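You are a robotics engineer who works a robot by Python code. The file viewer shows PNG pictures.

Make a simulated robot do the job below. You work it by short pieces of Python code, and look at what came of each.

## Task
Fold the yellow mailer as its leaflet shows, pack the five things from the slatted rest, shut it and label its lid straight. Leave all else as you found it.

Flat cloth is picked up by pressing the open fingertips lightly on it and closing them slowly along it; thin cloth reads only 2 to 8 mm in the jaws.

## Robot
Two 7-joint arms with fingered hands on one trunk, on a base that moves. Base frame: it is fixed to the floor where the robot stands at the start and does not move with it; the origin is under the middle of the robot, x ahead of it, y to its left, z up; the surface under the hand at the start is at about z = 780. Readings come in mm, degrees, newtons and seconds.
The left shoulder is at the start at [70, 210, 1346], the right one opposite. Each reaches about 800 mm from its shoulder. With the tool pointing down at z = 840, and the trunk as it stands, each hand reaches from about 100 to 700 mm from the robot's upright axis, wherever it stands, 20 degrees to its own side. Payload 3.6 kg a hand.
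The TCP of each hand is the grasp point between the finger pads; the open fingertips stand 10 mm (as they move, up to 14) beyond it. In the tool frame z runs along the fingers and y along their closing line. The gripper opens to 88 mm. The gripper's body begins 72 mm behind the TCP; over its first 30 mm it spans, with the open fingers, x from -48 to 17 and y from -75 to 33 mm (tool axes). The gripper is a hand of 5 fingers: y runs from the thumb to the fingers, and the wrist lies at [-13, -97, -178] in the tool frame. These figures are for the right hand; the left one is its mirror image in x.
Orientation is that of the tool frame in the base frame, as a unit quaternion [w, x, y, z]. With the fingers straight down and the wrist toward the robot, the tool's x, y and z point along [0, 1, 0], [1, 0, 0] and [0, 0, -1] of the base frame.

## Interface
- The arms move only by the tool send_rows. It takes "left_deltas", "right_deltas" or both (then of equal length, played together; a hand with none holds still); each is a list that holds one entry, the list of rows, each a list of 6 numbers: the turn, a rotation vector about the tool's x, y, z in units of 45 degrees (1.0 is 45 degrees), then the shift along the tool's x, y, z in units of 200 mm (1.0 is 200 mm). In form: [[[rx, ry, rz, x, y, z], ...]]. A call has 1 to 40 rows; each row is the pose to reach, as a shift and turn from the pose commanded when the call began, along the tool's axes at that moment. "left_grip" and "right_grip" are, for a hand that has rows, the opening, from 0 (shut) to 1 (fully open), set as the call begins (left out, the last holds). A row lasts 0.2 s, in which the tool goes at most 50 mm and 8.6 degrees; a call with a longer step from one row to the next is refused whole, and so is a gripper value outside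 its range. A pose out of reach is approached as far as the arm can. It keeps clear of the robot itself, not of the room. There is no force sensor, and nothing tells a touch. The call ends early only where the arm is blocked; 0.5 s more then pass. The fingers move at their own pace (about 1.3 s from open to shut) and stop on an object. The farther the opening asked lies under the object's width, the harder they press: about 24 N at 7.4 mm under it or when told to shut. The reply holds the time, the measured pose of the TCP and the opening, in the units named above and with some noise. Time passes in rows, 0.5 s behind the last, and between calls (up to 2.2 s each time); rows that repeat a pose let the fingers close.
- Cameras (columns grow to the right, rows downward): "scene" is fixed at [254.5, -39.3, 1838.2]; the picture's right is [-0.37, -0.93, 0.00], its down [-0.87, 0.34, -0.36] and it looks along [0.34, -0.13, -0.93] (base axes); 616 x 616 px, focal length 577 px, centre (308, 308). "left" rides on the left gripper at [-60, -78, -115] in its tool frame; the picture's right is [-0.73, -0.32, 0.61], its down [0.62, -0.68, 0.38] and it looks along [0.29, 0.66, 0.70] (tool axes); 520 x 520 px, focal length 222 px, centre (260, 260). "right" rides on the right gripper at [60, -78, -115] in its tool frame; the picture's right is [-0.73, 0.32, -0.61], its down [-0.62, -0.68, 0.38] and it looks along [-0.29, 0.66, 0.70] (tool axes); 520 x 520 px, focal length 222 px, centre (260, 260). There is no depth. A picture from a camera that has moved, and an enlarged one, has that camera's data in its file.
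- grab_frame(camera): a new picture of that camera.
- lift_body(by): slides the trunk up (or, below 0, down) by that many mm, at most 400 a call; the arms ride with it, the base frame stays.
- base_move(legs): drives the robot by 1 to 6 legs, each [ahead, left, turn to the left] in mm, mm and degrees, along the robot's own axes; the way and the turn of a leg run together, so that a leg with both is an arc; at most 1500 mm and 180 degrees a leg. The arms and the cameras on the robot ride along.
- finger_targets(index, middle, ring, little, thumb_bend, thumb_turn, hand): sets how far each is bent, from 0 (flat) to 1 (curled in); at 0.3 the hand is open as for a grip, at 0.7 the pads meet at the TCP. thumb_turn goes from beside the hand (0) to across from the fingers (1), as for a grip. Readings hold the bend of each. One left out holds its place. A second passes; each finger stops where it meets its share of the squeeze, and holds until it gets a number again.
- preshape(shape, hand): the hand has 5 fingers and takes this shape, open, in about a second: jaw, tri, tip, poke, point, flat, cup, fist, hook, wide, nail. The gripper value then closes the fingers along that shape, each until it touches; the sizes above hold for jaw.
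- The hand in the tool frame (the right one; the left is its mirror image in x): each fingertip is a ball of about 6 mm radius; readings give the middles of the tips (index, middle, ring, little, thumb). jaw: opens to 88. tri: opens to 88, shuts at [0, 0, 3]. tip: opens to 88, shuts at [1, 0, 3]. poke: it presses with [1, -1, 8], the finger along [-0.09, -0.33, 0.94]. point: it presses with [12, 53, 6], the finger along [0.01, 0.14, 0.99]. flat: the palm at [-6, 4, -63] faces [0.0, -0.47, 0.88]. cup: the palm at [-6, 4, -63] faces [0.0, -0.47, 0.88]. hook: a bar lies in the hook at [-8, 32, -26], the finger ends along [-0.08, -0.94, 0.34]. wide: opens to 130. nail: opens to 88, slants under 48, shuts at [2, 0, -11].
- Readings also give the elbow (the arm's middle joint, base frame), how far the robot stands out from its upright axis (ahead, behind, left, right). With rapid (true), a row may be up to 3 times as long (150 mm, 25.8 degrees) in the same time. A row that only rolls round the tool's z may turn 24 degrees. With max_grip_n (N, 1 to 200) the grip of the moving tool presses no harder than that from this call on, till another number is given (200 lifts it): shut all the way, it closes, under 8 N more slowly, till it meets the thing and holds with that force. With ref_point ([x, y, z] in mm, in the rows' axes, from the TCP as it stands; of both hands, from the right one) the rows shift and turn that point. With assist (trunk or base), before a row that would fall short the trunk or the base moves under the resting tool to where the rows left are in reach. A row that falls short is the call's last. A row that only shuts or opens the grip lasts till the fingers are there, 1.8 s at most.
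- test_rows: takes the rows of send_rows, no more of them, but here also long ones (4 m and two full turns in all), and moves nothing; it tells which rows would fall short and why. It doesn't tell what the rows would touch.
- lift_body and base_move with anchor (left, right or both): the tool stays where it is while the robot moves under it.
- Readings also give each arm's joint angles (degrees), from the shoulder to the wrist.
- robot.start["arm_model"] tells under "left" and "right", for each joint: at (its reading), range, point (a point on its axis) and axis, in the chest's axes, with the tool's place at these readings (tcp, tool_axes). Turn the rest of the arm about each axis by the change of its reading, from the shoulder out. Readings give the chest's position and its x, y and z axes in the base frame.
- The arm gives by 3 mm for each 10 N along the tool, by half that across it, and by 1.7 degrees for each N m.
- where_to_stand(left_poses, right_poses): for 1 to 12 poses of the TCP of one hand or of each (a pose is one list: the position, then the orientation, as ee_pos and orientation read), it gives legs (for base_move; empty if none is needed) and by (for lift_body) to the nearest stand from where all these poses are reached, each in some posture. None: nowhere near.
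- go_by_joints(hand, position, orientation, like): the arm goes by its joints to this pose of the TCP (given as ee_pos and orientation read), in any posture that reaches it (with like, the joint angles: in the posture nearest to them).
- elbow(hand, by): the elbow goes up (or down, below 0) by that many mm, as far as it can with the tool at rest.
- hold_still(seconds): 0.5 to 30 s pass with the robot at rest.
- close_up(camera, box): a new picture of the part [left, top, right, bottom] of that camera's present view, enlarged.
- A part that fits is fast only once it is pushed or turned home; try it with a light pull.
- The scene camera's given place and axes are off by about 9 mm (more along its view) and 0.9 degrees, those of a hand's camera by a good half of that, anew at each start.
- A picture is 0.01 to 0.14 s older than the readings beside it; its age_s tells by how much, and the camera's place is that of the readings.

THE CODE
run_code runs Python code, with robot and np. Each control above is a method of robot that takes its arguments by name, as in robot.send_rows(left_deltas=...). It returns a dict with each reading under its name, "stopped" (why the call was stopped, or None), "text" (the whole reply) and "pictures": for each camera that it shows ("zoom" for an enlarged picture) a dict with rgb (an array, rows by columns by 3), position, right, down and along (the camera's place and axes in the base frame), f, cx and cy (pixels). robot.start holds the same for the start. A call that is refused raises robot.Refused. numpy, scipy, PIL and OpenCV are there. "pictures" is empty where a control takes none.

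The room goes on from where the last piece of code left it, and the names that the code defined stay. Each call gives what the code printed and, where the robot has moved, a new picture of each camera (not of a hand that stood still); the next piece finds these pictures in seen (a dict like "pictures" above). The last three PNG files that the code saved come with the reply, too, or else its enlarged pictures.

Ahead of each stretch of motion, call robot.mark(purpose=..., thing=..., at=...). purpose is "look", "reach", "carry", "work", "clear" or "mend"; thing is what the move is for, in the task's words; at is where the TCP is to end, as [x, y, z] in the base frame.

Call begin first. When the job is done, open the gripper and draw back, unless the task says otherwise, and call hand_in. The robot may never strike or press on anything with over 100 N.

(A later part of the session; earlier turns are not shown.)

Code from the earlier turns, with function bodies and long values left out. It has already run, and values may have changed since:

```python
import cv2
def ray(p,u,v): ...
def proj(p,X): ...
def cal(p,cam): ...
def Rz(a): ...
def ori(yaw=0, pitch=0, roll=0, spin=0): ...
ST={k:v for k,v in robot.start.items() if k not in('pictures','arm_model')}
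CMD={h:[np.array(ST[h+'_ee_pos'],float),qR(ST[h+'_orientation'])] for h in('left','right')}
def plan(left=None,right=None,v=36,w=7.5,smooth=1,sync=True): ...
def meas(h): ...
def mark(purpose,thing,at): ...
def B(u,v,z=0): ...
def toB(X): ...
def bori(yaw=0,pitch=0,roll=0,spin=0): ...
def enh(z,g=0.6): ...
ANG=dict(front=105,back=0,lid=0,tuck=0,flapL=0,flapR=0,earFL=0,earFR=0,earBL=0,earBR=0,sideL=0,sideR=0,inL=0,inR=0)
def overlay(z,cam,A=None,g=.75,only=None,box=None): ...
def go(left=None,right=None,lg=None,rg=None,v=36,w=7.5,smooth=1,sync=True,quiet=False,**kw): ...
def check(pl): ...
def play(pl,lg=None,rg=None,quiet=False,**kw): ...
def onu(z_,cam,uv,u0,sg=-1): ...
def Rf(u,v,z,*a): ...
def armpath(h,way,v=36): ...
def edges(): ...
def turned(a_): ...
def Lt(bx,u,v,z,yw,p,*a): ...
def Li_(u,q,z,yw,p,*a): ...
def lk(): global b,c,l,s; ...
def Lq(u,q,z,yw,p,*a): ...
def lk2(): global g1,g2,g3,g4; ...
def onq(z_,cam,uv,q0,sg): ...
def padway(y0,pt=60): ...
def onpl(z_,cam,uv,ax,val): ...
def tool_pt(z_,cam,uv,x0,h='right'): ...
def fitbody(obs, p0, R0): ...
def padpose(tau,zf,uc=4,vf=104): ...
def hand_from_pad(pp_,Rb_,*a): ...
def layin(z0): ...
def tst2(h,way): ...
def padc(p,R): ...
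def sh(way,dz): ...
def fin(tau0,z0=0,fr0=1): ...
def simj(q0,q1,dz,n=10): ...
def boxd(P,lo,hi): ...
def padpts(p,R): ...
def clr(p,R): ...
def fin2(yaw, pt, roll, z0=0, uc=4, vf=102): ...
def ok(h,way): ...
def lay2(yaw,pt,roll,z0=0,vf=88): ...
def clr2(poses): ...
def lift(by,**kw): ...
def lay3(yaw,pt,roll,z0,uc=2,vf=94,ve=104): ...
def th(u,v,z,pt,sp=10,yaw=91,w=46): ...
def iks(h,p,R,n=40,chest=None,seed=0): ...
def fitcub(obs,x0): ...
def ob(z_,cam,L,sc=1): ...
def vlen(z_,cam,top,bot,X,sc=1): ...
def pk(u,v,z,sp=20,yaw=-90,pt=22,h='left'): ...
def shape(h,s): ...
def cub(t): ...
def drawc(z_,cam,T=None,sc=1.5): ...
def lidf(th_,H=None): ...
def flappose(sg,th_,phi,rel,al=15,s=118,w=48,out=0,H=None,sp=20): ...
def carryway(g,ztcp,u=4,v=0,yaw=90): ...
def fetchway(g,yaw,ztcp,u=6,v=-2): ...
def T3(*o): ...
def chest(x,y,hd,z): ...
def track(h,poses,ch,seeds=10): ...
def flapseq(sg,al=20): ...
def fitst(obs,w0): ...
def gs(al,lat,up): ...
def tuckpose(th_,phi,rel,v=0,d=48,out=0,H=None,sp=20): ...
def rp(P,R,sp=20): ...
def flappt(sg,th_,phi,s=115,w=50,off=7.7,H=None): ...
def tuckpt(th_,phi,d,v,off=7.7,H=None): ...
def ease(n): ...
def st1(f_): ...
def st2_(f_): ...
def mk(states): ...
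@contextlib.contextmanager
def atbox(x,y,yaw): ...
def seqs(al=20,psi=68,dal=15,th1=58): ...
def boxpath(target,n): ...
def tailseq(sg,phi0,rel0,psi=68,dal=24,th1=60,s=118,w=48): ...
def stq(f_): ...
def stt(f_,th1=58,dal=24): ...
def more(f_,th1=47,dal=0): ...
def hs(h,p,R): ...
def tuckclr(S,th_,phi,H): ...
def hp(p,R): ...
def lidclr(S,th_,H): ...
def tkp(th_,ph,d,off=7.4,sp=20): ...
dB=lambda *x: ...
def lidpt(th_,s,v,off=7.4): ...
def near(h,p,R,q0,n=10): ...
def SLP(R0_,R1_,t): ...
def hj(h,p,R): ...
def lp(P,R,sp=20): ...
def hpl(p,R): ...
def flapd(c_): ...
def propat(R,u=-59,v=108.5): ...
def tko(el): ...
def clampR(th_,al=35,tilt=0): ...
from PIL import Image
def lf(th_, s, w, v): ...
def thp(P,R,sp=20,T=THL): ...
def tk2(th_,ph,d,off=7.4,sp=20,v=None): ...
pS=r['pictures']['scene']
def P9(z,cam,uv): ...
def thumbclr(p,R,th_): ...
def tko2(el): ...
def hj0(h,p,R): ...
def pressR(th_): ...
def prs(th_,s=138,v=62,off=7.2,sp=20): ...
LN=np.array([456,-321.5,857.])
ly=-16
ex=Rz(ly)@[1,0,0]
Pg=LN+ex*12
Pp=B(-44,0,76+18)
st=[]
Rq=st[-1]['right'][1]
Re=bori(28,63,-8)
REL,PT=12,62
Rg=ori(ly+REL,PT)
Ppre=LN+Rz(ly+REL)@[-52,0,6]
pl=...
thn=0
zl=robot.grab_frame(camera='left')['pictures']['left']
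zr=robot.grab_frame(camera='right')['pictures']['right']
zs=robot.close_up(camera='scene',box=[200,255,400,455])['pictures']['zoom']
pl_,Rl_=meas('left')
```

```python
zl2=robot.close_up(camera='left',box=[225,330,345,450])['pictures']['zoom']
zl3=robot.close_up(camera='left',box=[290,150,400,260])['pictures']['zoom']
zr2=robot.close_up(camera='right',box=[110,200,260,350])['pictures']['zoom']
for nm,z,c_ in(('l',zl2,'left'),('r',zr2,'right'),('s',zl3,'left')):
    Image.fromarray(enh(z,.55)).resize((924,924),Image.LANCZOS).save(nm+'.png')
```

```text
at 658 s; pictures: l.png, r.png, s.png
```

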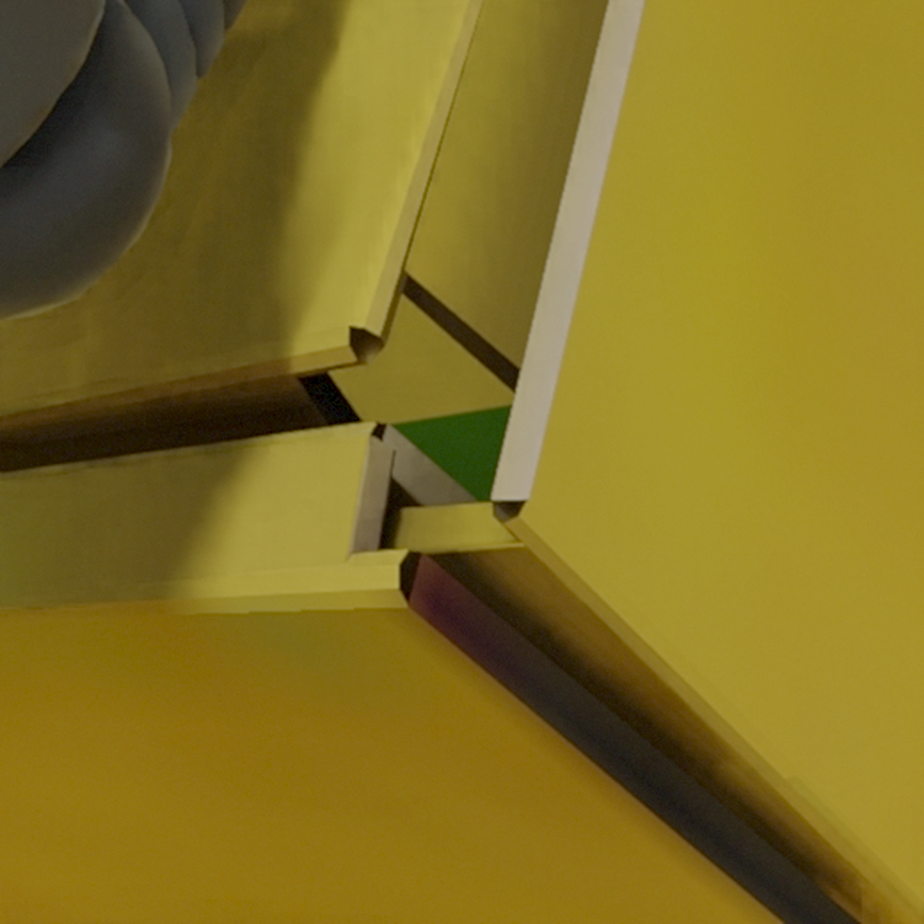

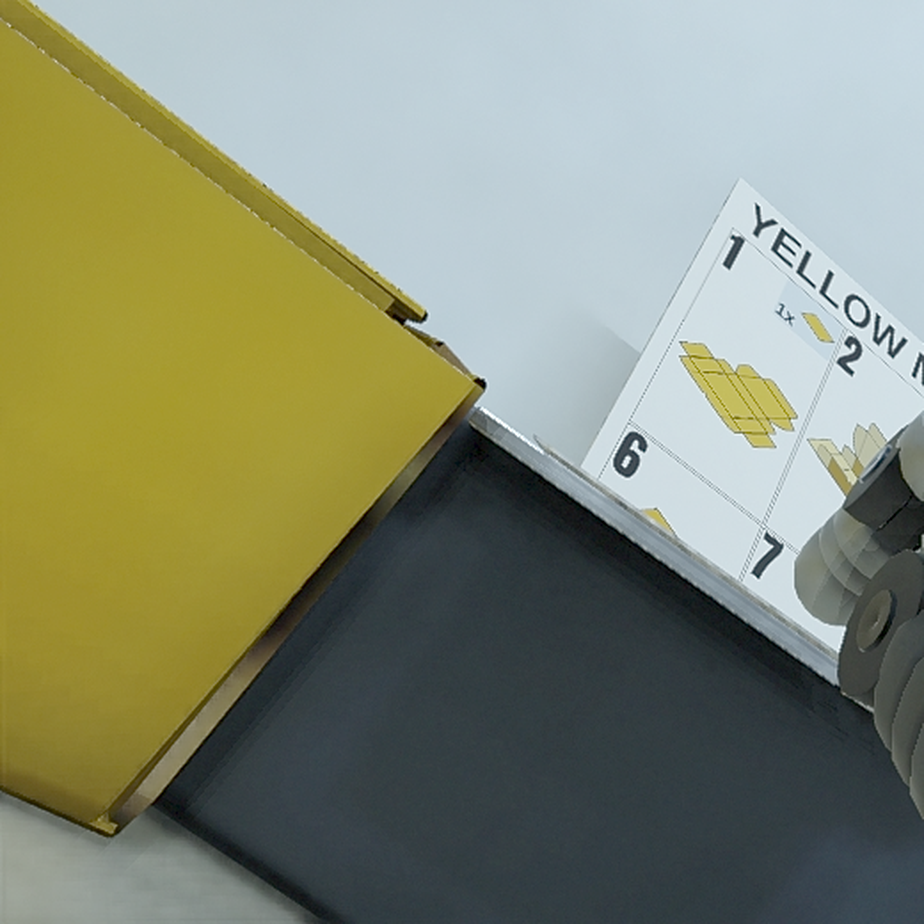

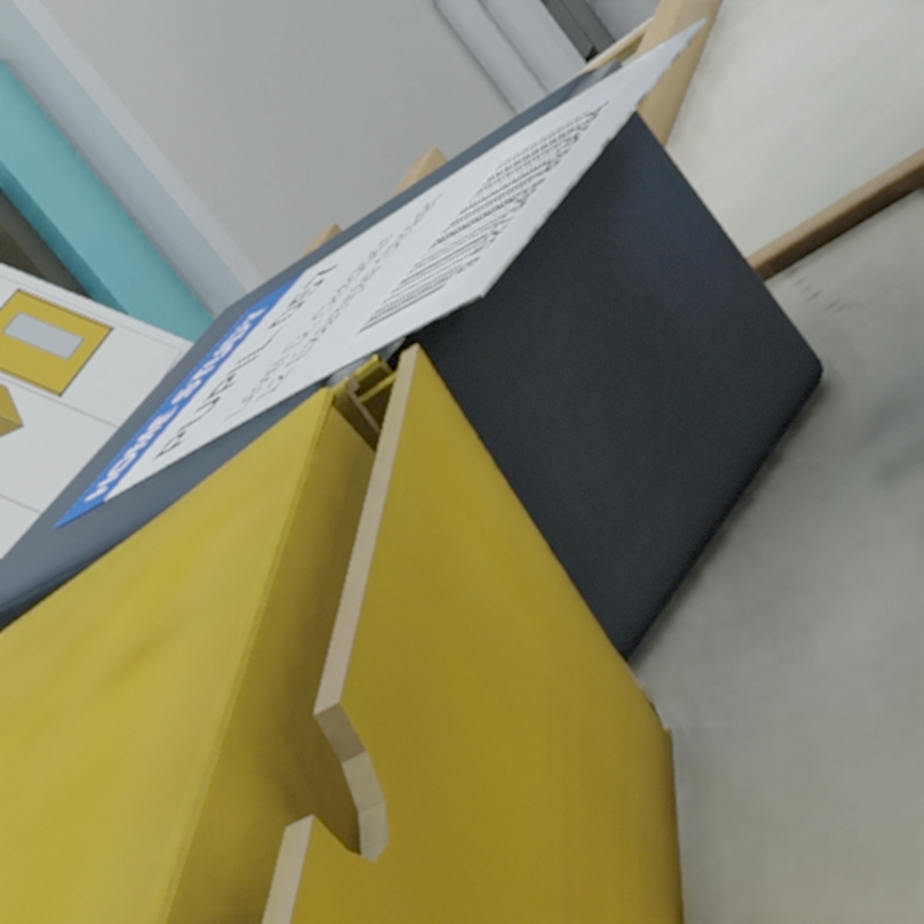

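```python
w=[prs(-3,s=140,sp=3)]
mark('work','yellow mailer lid: press it home',w[-1][0])
r=go(left=w,max_grip_n=200)
pl_,Rl_=meas('left'); print(ST['left_fingertips'][0],toB(pl_+Rl_@ST['left_fingertips'][0]))
zl2=robot.close_up(camera='left',box=[225,330,345,450])['pictures']['zoom']
zl=robot.grab_frame(camera='left')['pictures']['left']
zr2=robot.close_up(camera='right',box=[110,200,260,350])['pictures']['zoom']
for nm,z,c_ in(('l',zl2,'left'),('r',zr2,'right')):
    Image.fromarray(enh(z,.55)).resize((924,924),Image.LANCZOS).save(nm+'.png')
```

```text
left at [463.3 -87.4 863.3] err [-1.8  0.3  3.9] 0.3 deg w 0.0 q [ 25.  40. -64.  88. -45.  26.  76.] elbow [ 123.  169. 1079.]
t 659.6 chest [64.6, -252.2, 1301.5]
[-2.1, 2.6, 3.0] [-55.2  59.5  79.9]
at 660 s; pictures: scene, left, l.png, r.png
```

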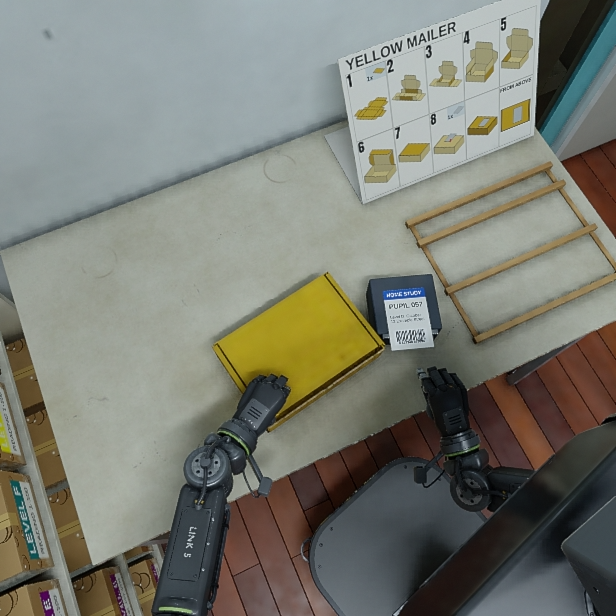

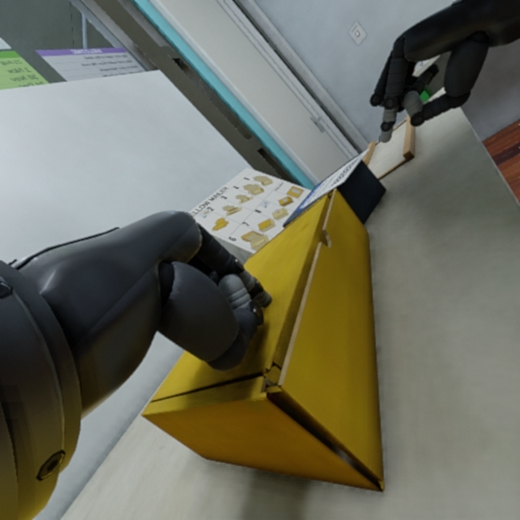

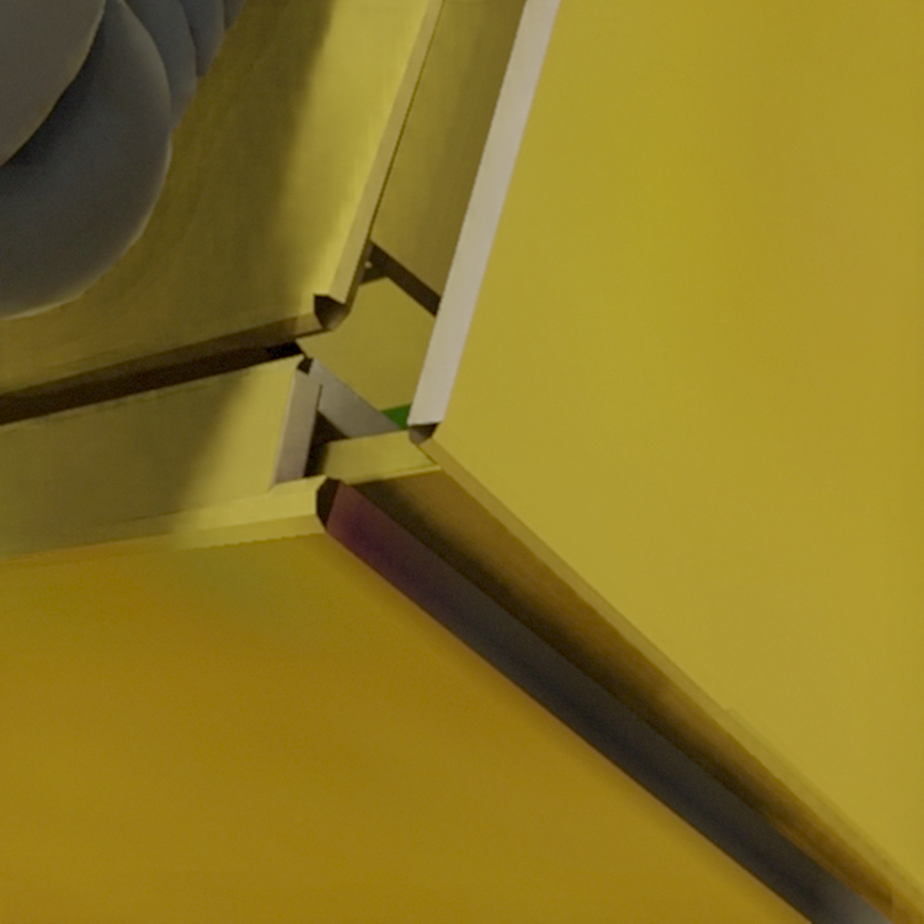

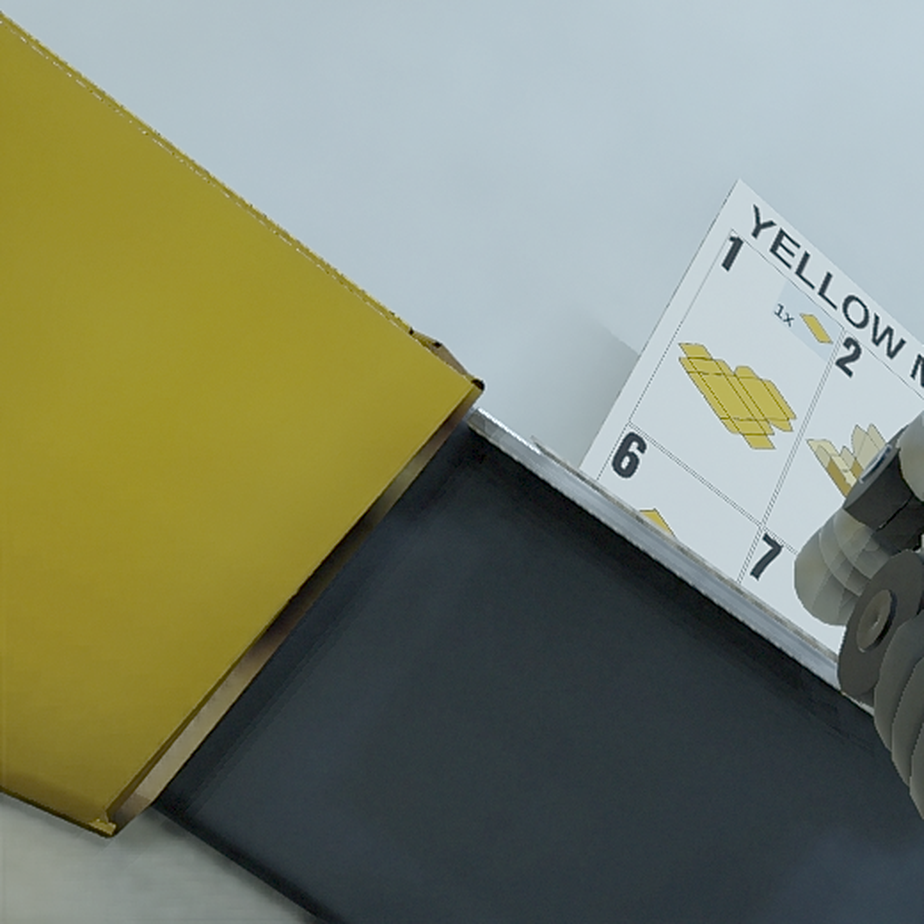

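```python
RL=CMD['left'][1]
w=[lp((-54,62,100),RL,12),lp((-20,80,125),RL,24)]
mark('clear','yellow mailer lid',w[-1][0])
r=go(left=w)
mark('reach','label',Ppre)
shape('right','jaw')
zr2=robot.close_up(camera='right',box=[110,200,260,350])['pictures']['zoom']
zl=robot.grab_frame(camera='left')['pictures']['left']
zq=robot.close_up(camera='scene',box=[425,60,545,180])['pictures']['zoom']
for nm,z,c_ in(('l',zl,'left'),('r',zr2,'right'),('s',zq,'scene')):
    Image.fromarray(enh(z,.7)).resize((924,924),Image.LANCZOS).save(nm+'.png')
```

```text
left at [493.9 -61.6 910.2] err [-1.6  0.9  0.6] 0.1 deg w 0.0 q [ 34.  43. -67.  90. -45.  27.  84.] elbow [ 145.  191. 1106.]
t 661.5 chest [63.8, -252.4, 1301.4]
right jaw None 77.5 [[3.7, 44.6, 4.0], [-9.1, 43.7, 3.3], [-22.6, 42.5, 2.3], [-36.7, 38.8, -12.1], [0.6, -47.2, 1.5]]
at 663 s; pictures: scene, right, left, l.png, r.png, s.png
```

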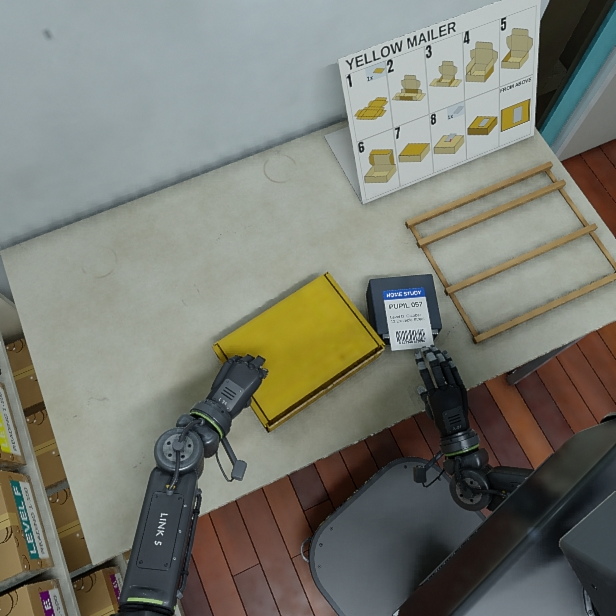

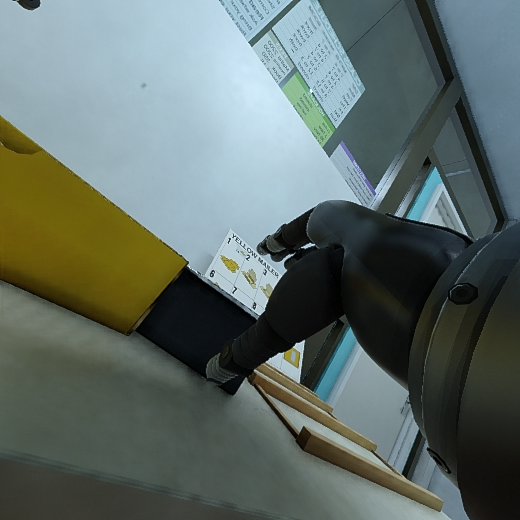

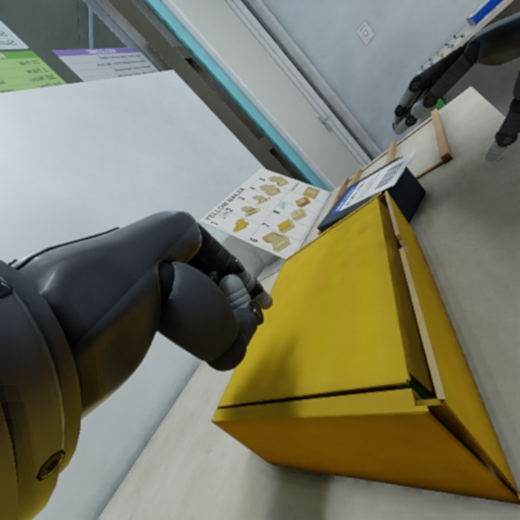

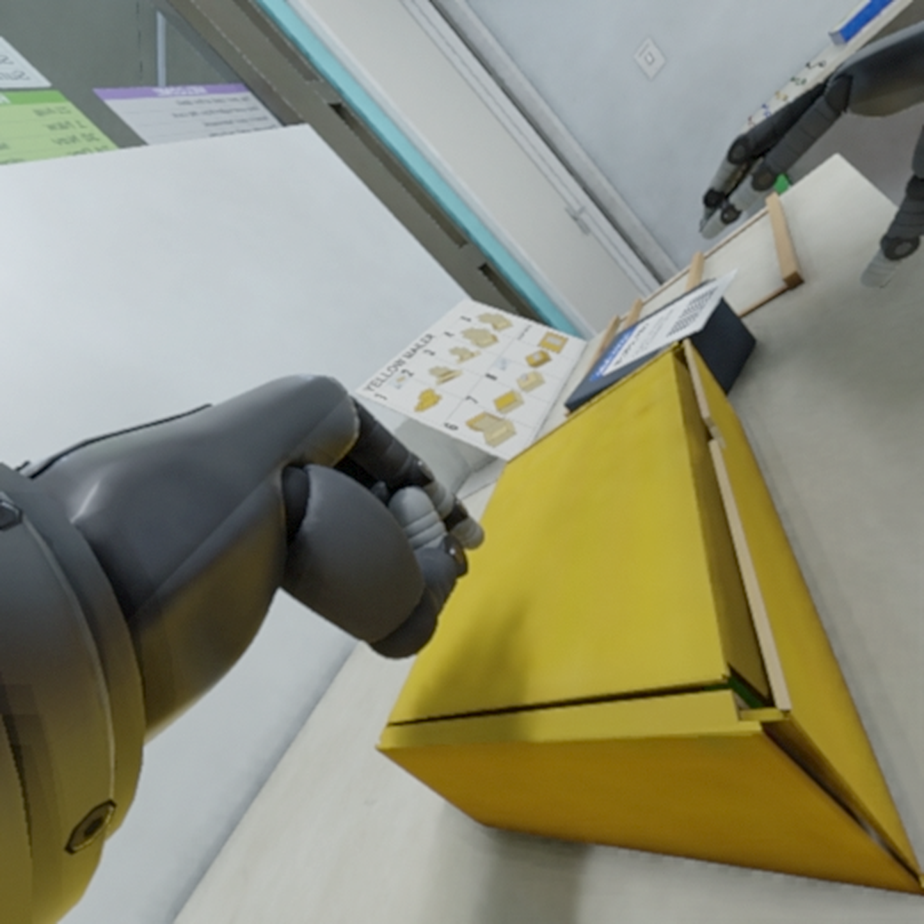

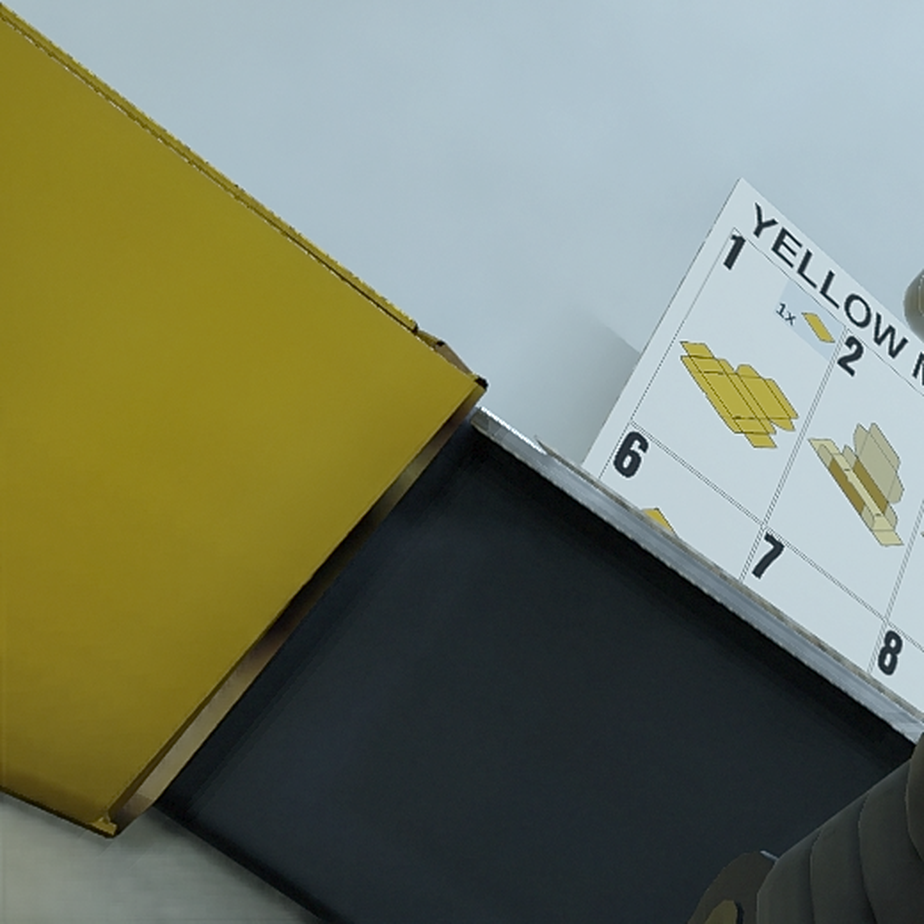

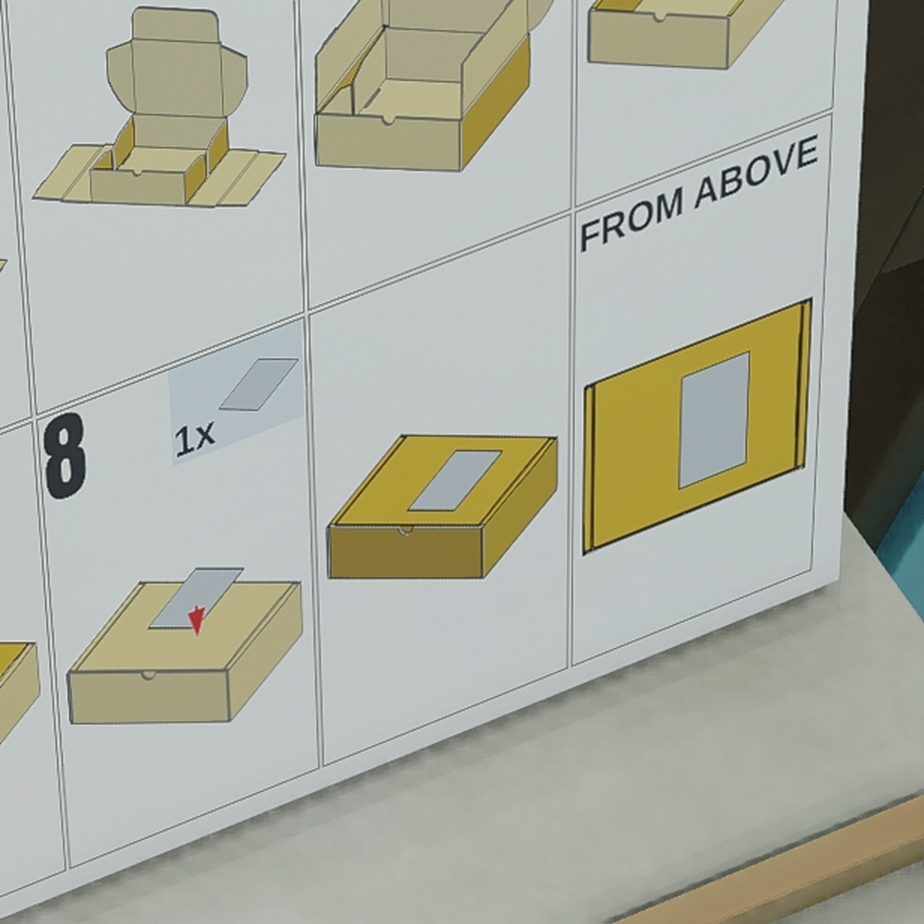

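```python
src=np.float32([(585,387),(812,298),(804,467),(583,555)]); dst=np.float32([(86.2,125.7),(86.2,-125.7),(-86.2,-125.7),(-86.2,125.7)])
Hm=cv2.getPerspectiveTransform(src,dst)
lab=cv2.perspectiveTransform(np.float32([[(682,378),(749,351),(746,461),(679,489)]]),Hm)[0]; print(lab,lab.mean(0))
za=robot.close_up(camera='scene',box=[355,262,458,365])['pictures']['zoom']
zb=robot.close_up(camera='left',box=[310,130,430,250])['pictures']['zoom']
zc=robot.close_up(camera='right',box=[175,240,285,350])['pictures']['zoom']
for nm,z in(('s',za),('l',zb),('r',zc)):
    Image.fromarray(enh(z,.7)).resize((924,924),Image.LANCZOS).save(nm+'.png')
```

```text
[[ 56.8  17.9]
 [ 57.5 -56.7]
 [-55.3 -58. ]
 [-56.8  17.9]] [  0.5 -19.7]
at 665 s; pictures: s.png, l.png, r.png
```

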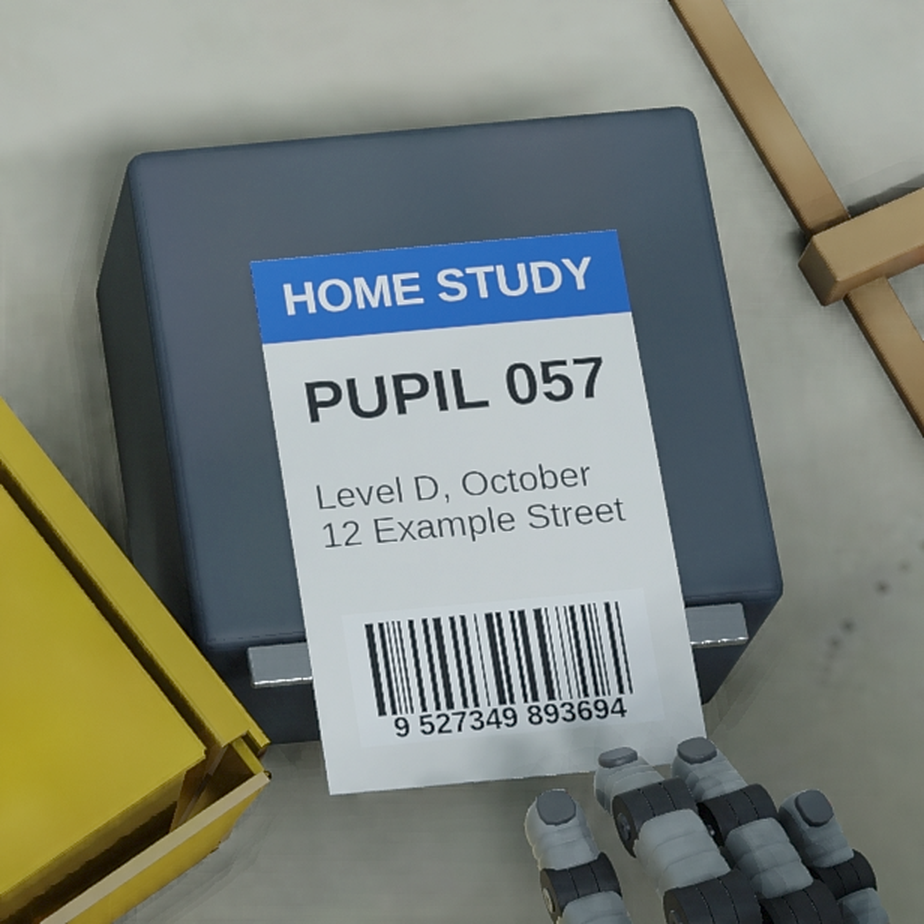

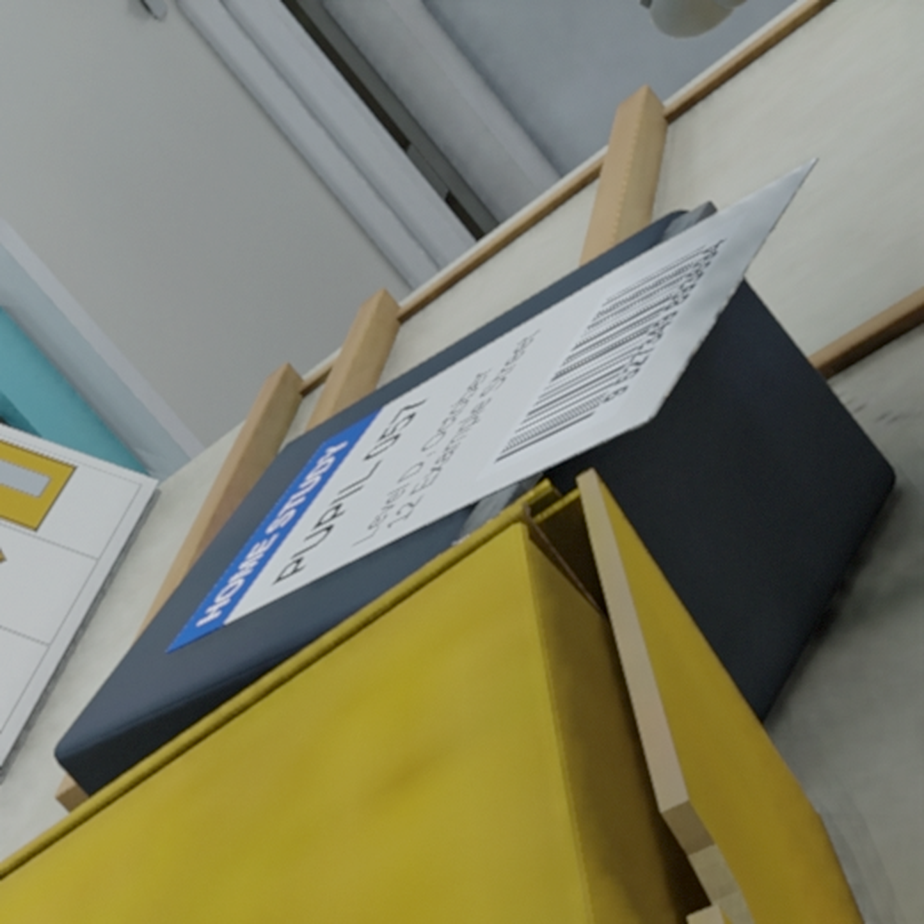

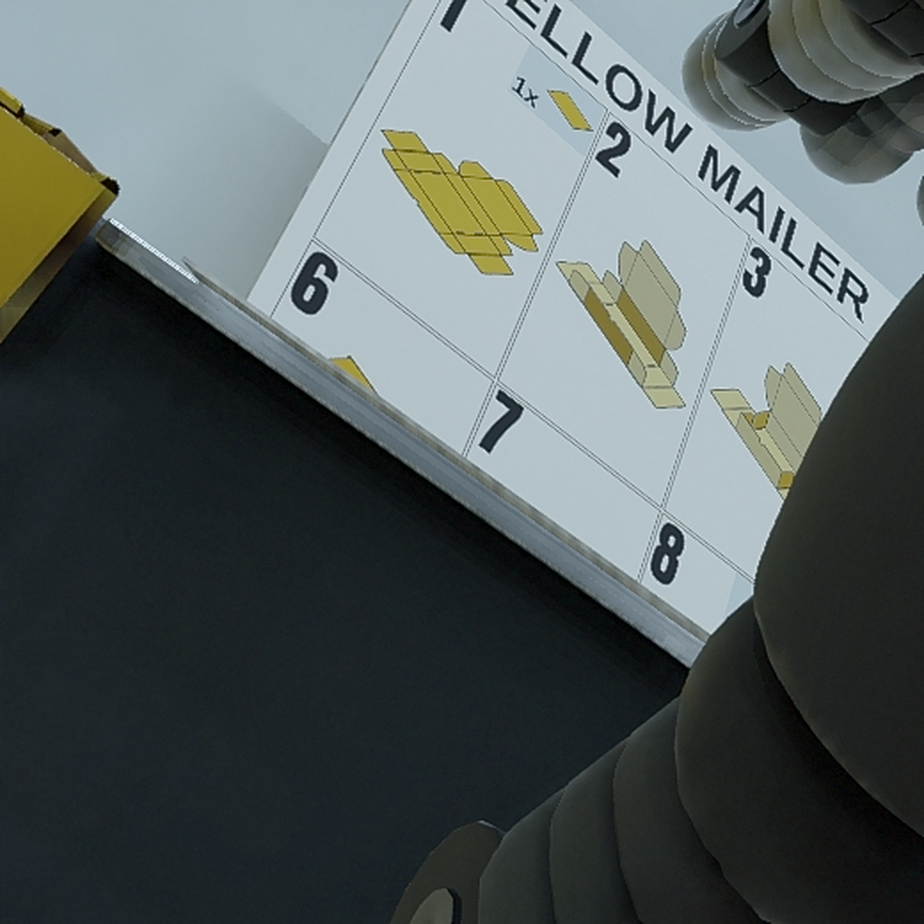

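```python
def rays(lst): return [ray(cal(z,c),uv[0]*(616 if c=='scene' else 520)/924,uv[1]*(616 if c=='scene' else 520)/924) for z,c,uv in lst]
def triN(lst):
    A=np.zeros((3,3)); b_=np.zeros(3); rs=rays(lst)
    for o,d in rs: d=d/np.linalg.norm(d); M=np.eye(3)-np.outer(d,d); A+=M; b_+=M@o
    X=np.linalg.solve(A,b_); return X,[round(float(np.linalg.norm(np.cross(X-o,d/np.linalg.norm(d)))),1) for o,d in rs]
def atz(z,c,uv,zz):
    o,d=rays([(z,c,uv)])[0]; return o+d*(zz-o[2])/d[2]
print('FL',triN([(za,'scene',(330,794)),(zb,'left',(652,420)),(zc,'right',(183,258))]),triN([(za,'scene',(330,794)),(zc,'right',(183,258))]),triN([(zb,'left',(652,420)),(zc,'right',(183,258))]))
print('BL',triN([(za,'scene',(250,262)),(zb,'left',(165,652))]))
print('BR',triN([(za,'scene',(616,230)),(zb,'left',(384,406))]))
for zz in (853,857):
    C=[atz(za,'scene',uv,zz) for uv in[(330,794),(250,262),(616,230)]]; print(zz,C,np.linalg.norm(C[0]-C[1]),np.linalg.norm(C[1]-C[2]),np.degrees(np.arctan2(*(C[1]-C[0])[1::-1])),np.degrees(np.arctan2(*(C[1]-C[2])[1::-1]))-90)
print('bar',atz(za,'scene',(252,686),855),atz(za,'scene',(747,641),855))
pr_,Rr_=meas('right'); tp=pr_+np.array(ST['right_fingertips'])@Rr_.T; print(tp)
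print(proj(cal(za,'scene'),tp)*924/616)
print('cam',cal(zc,'right')['position'])
print('edge rays',[ (o+d*(140/np.linalg.norm(d[:2])))  for o,d in rays([(zc,'right',(183,258)),(zc,'right',(450,447)),(zc,'right',(708,634))])])
Image.fromarray(pS['rgb'][:50,:50]).save('s.png')
```

```text
FL (array([ 460. , -288.3,  856.3]), [0.5, 0.2, 0.5]) (array([ 460.1, -288.3,  856.4]), [0.5, 0.5]) (array([ 459.9, -288.7,  856.3]), [0.2, 0.2])
BL (array([ 567.7, -320.9,  857.6]), [0.3, 0.3])
BR (array([ 539.3, -395.4,  856. ]), [7.2, 7.2])
853 [array([ 461. , -288.7,  853. ]), array([ 569.5, -322.1,  853. ]), array([ 547.3, -394.4,  853. ])] 113.57381085468542 75.6683125358783 -17.11454508201975 -17.079701425606245
857 [array([ 460.1, -287.7,  857. ]), array([ 568.2, -321. ,  857. ]), array([ 546.1, -393. ,  857. ])] 113.11032838481736 75.35951831544172 -17.114545082019774 -17.07970142560623
bar [ 486.5 -283.4  855. ] [ 457.5 -378.2  855. ]
[[ 429.6 -315.4  897.9]
 [ 427.6 -328.1  897.4]
 [ 425.2 -341.5  896.9]
 [ 409.8 -354.5  900.3]
 [ 384.2 -315.3  818. ]]
[[ 563.8  822.6]
 [ 628.7  807.7]
 [ 697.6  793.8]
 [ 801.2  836.2]
 [ 592.9 1137.7]]
cam [ 269.4 -251.7  846.6]
edge rays [array([ 406.8, -278.5,  853.8]), array([ 400.4, -301.2,  854. ]), array([ 390.4, -322.2,  853.7])]
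at 665 s; pictures: s.png
```

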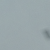

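```python
ly=-17.1; ex=Rz(ly)@[1,0,0]; ey=Rz(ly)@[0,1,0]
LN=np.array([460,-288.3,856.3])-ey*37.7
PT=68; Rg=ori(ly+2,PT)
Pg=LN+ex*12+[0,0,2.3]
print(LN,Pg,meas('right')[0],CMD['right'][0])
way=[(Pg-ex*22,SLP(CMD['right'][1],Rg,.75),14),(Pg,Rg,10)]
Pl=Pg-ex*14+[0,0,62]
print(ok('right',way+[(Pl,Rg),(B(-44,-19.7,76+60),bori(2,72)),(B(-44,-19.7,76+32),bori(2,72)),(B(-44,-19.7,76+22),bori(2,62)),(B(-110,-19.7,76+26),bori(2,62))]))
for x in armpath('right',way): print(x[0].round(0))
mark('reach','label',Pg)
r=go(right=way,rg=0.3)
pr_,Rr_=meas('right'); tp=pr_+np.array(ST['right_fingertips'])@Rr_.T; print(np.c_[(tp-LN)@ex,(tp-LN)@ey,tp[:,2]-LN[2]])
za=robot.close_up(camera='scene',box=[355,272,458,375])['pictures']['zoom']
zb=robot.close_up(camera='left',box=[330,110,450,230])['pictures']['zoom']
zc=robot.close_up(camera='right',box=[140,200,340,400])['pictures']['zoom']
for nm,z in(('s',za),('l',zb),('r',zc)):
    Image.fromarray(enh(z,.7)).resize((924,924),Image.LANCZOS).save(nm+'.png')
```

```text
[ 448.9 -324.3  856.3] [ 460.4 -327.9  858.6] [ 404.9 -317.4  860.4] [ 404.1 -317.9  863. ]
OK
[ -32.    7.  -28.   91. -128.  -68.  129.]
[ -31.    3.  -24.   88. -131.  -68.  131.]
[ -29.   -1.  -21.   85. -134.  -69.  132.]
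[ -27.   -2.  -19.   83. -135.  -69.  132.]
[ -26.   -3.  -18.   82. -136.  -69.  133.]
[ -25.   -4.  -17.   81. -136.  -70.  133.]
right at [ 461.7 -326.6  856.1] err [ 1.3  1.3 -2.5] 0.2 deg w 26.9 q [ -22.    5.  -29.   80. -123.  -78.  127.] elbow [ 112. -472. 1008.]
t 668.7 chest [64.1, -252.2, 1301.4]
[[ 22.4   6.4  16.4]
 [ 23.   -7.1  16.2]
 [ 20.8 -21.3  18.2]
 [ 13.3 -35.3  23.1]
 [  7.2   2.1 -19.5]]
at 669 s; pictures: scene, right, s.png, l.png, r.png
```

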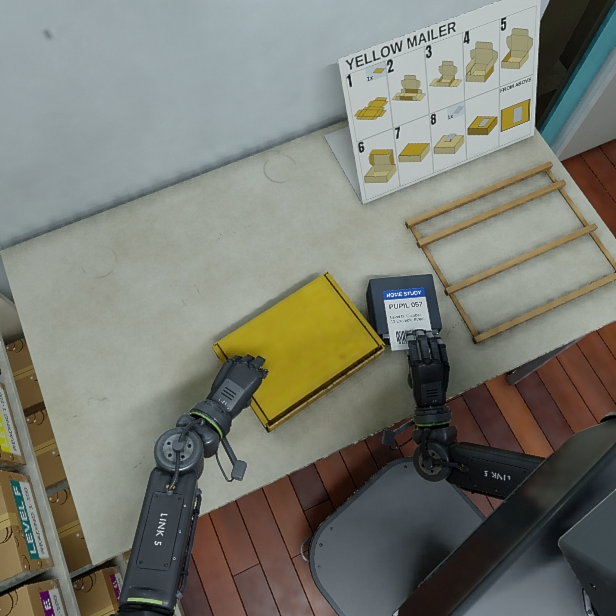

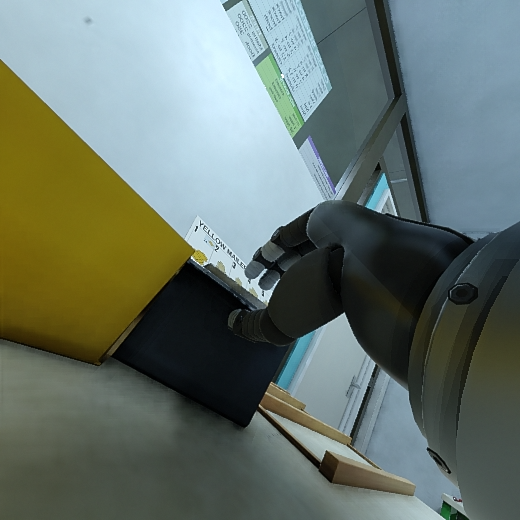

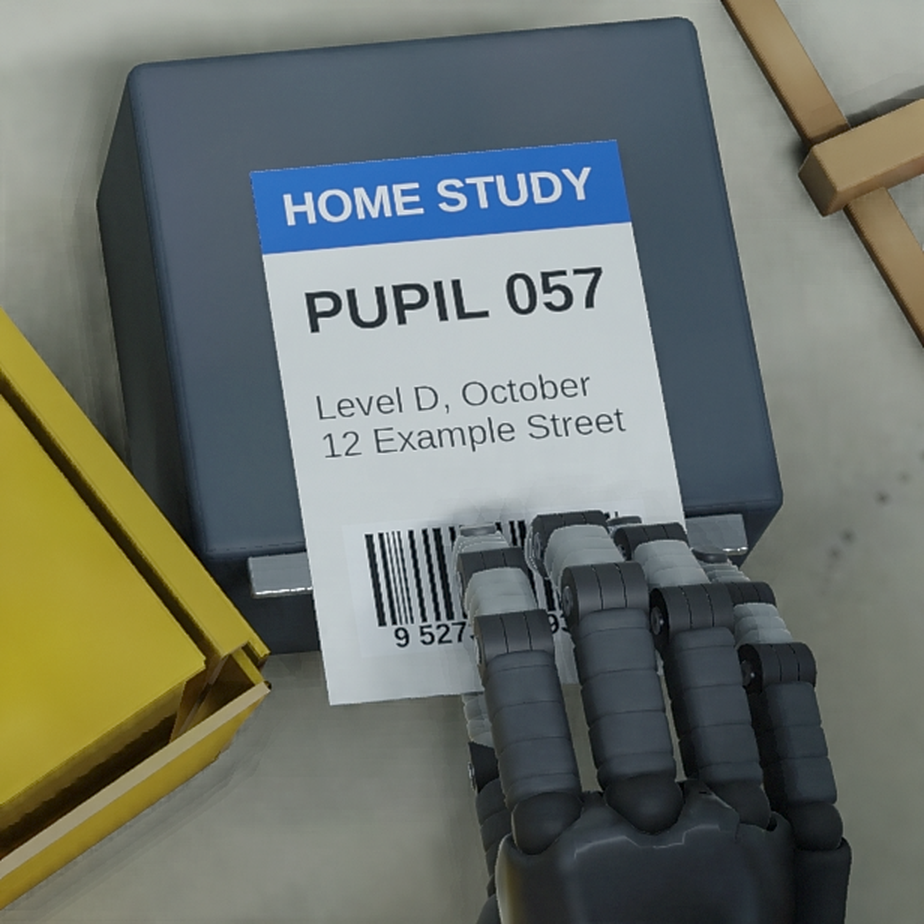

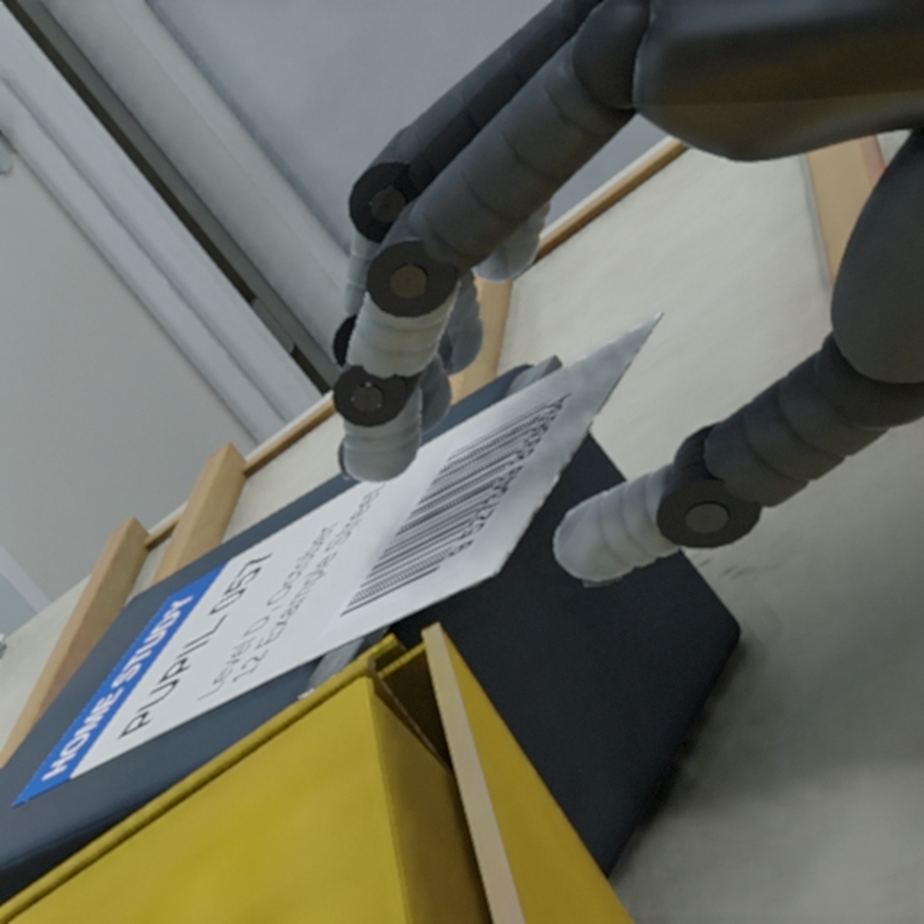

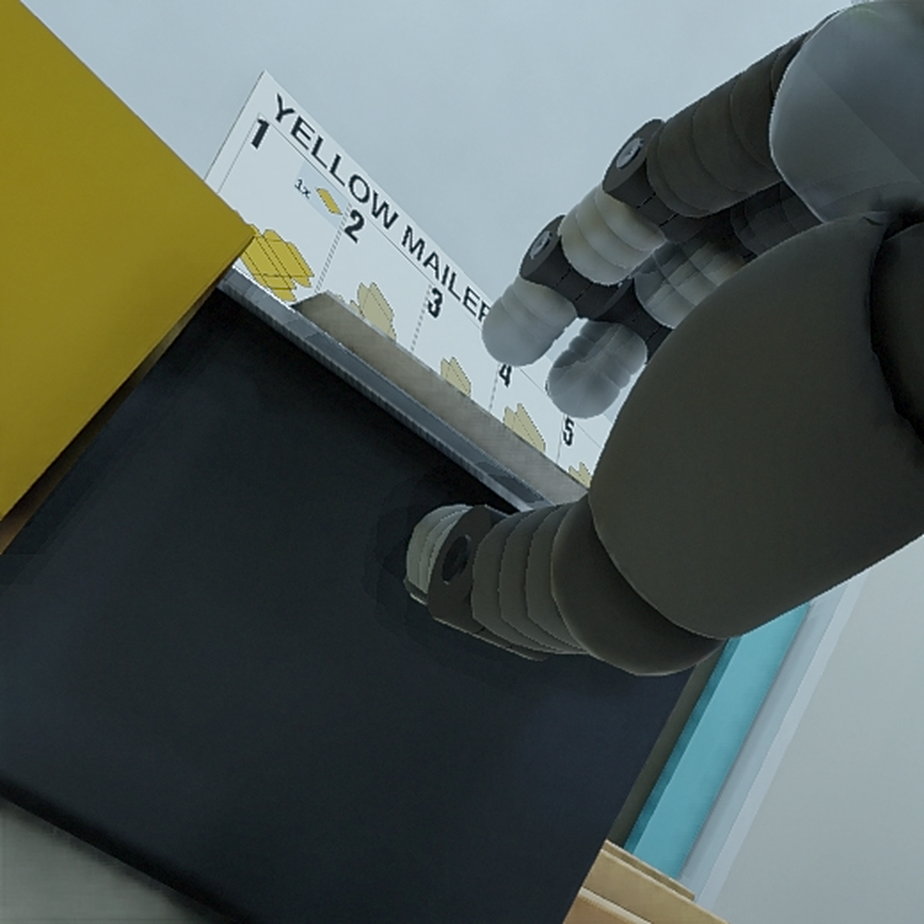

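```python
p0,R0c=CMD['right']; p1=p0+[0,0,2.3]
mark('reach','label',p1)
r=play({'right':[(p1,R0c)]*4},rg=0.0,max_grip_n=10)
pr_,Rr_=meas('right'); tp=pr_+np.array(ST['right_fingertips'])@Rr_.T; print(np.c_[(tp-LN)@ex,(tp-LN)@ey,tp[:,2]-LN[2]],ST['right_fingertips'])
za=robot.close_up(camera='scene',box=[355,272,458,375])['pictures']['zoom']
zb=robot.close_up(camera='left',box=[310,110,450,250])['pictures']['zoom']
zc=robot.close_up(camera='right',box=[140,200,340,400])['pictures']['zoom']
for nm,z in(('s',za),('l',zb),('r',zc)):
    Image.fromarray(enh(z,.7)).resize((924,924),Image.LANCZOS).save(nm+'.png')
```

```text
right at [ 461.  -327.5  860.7] err [ 0.6  0.4 -0.2] 0.3 deg w 0.0 q [ -22.    5.  -29.   81. -123.  -77.  126.] elbow [ 114. -472. 1010.]
t 670.3 chest [63.9, -252.2, 1301.4]
[[ 17.    5.3   5.8]
 [ 17.6  -8.    5. ]
 [ 15.  -22.9   5.6]
 [  5.8 -35.5  11.2]
 [ 12.1   0.5  -5.3]] [[4.6, 3.1, 3.8], [-8.7, 2.4, 4.3], [-23.5, 1.7, 1.2], [-35.8, 3.3, -9.8], [0.0, -9.1, 3.3]]
at 670 s; pictures: scene, right, s.png, l.png, r.png
```

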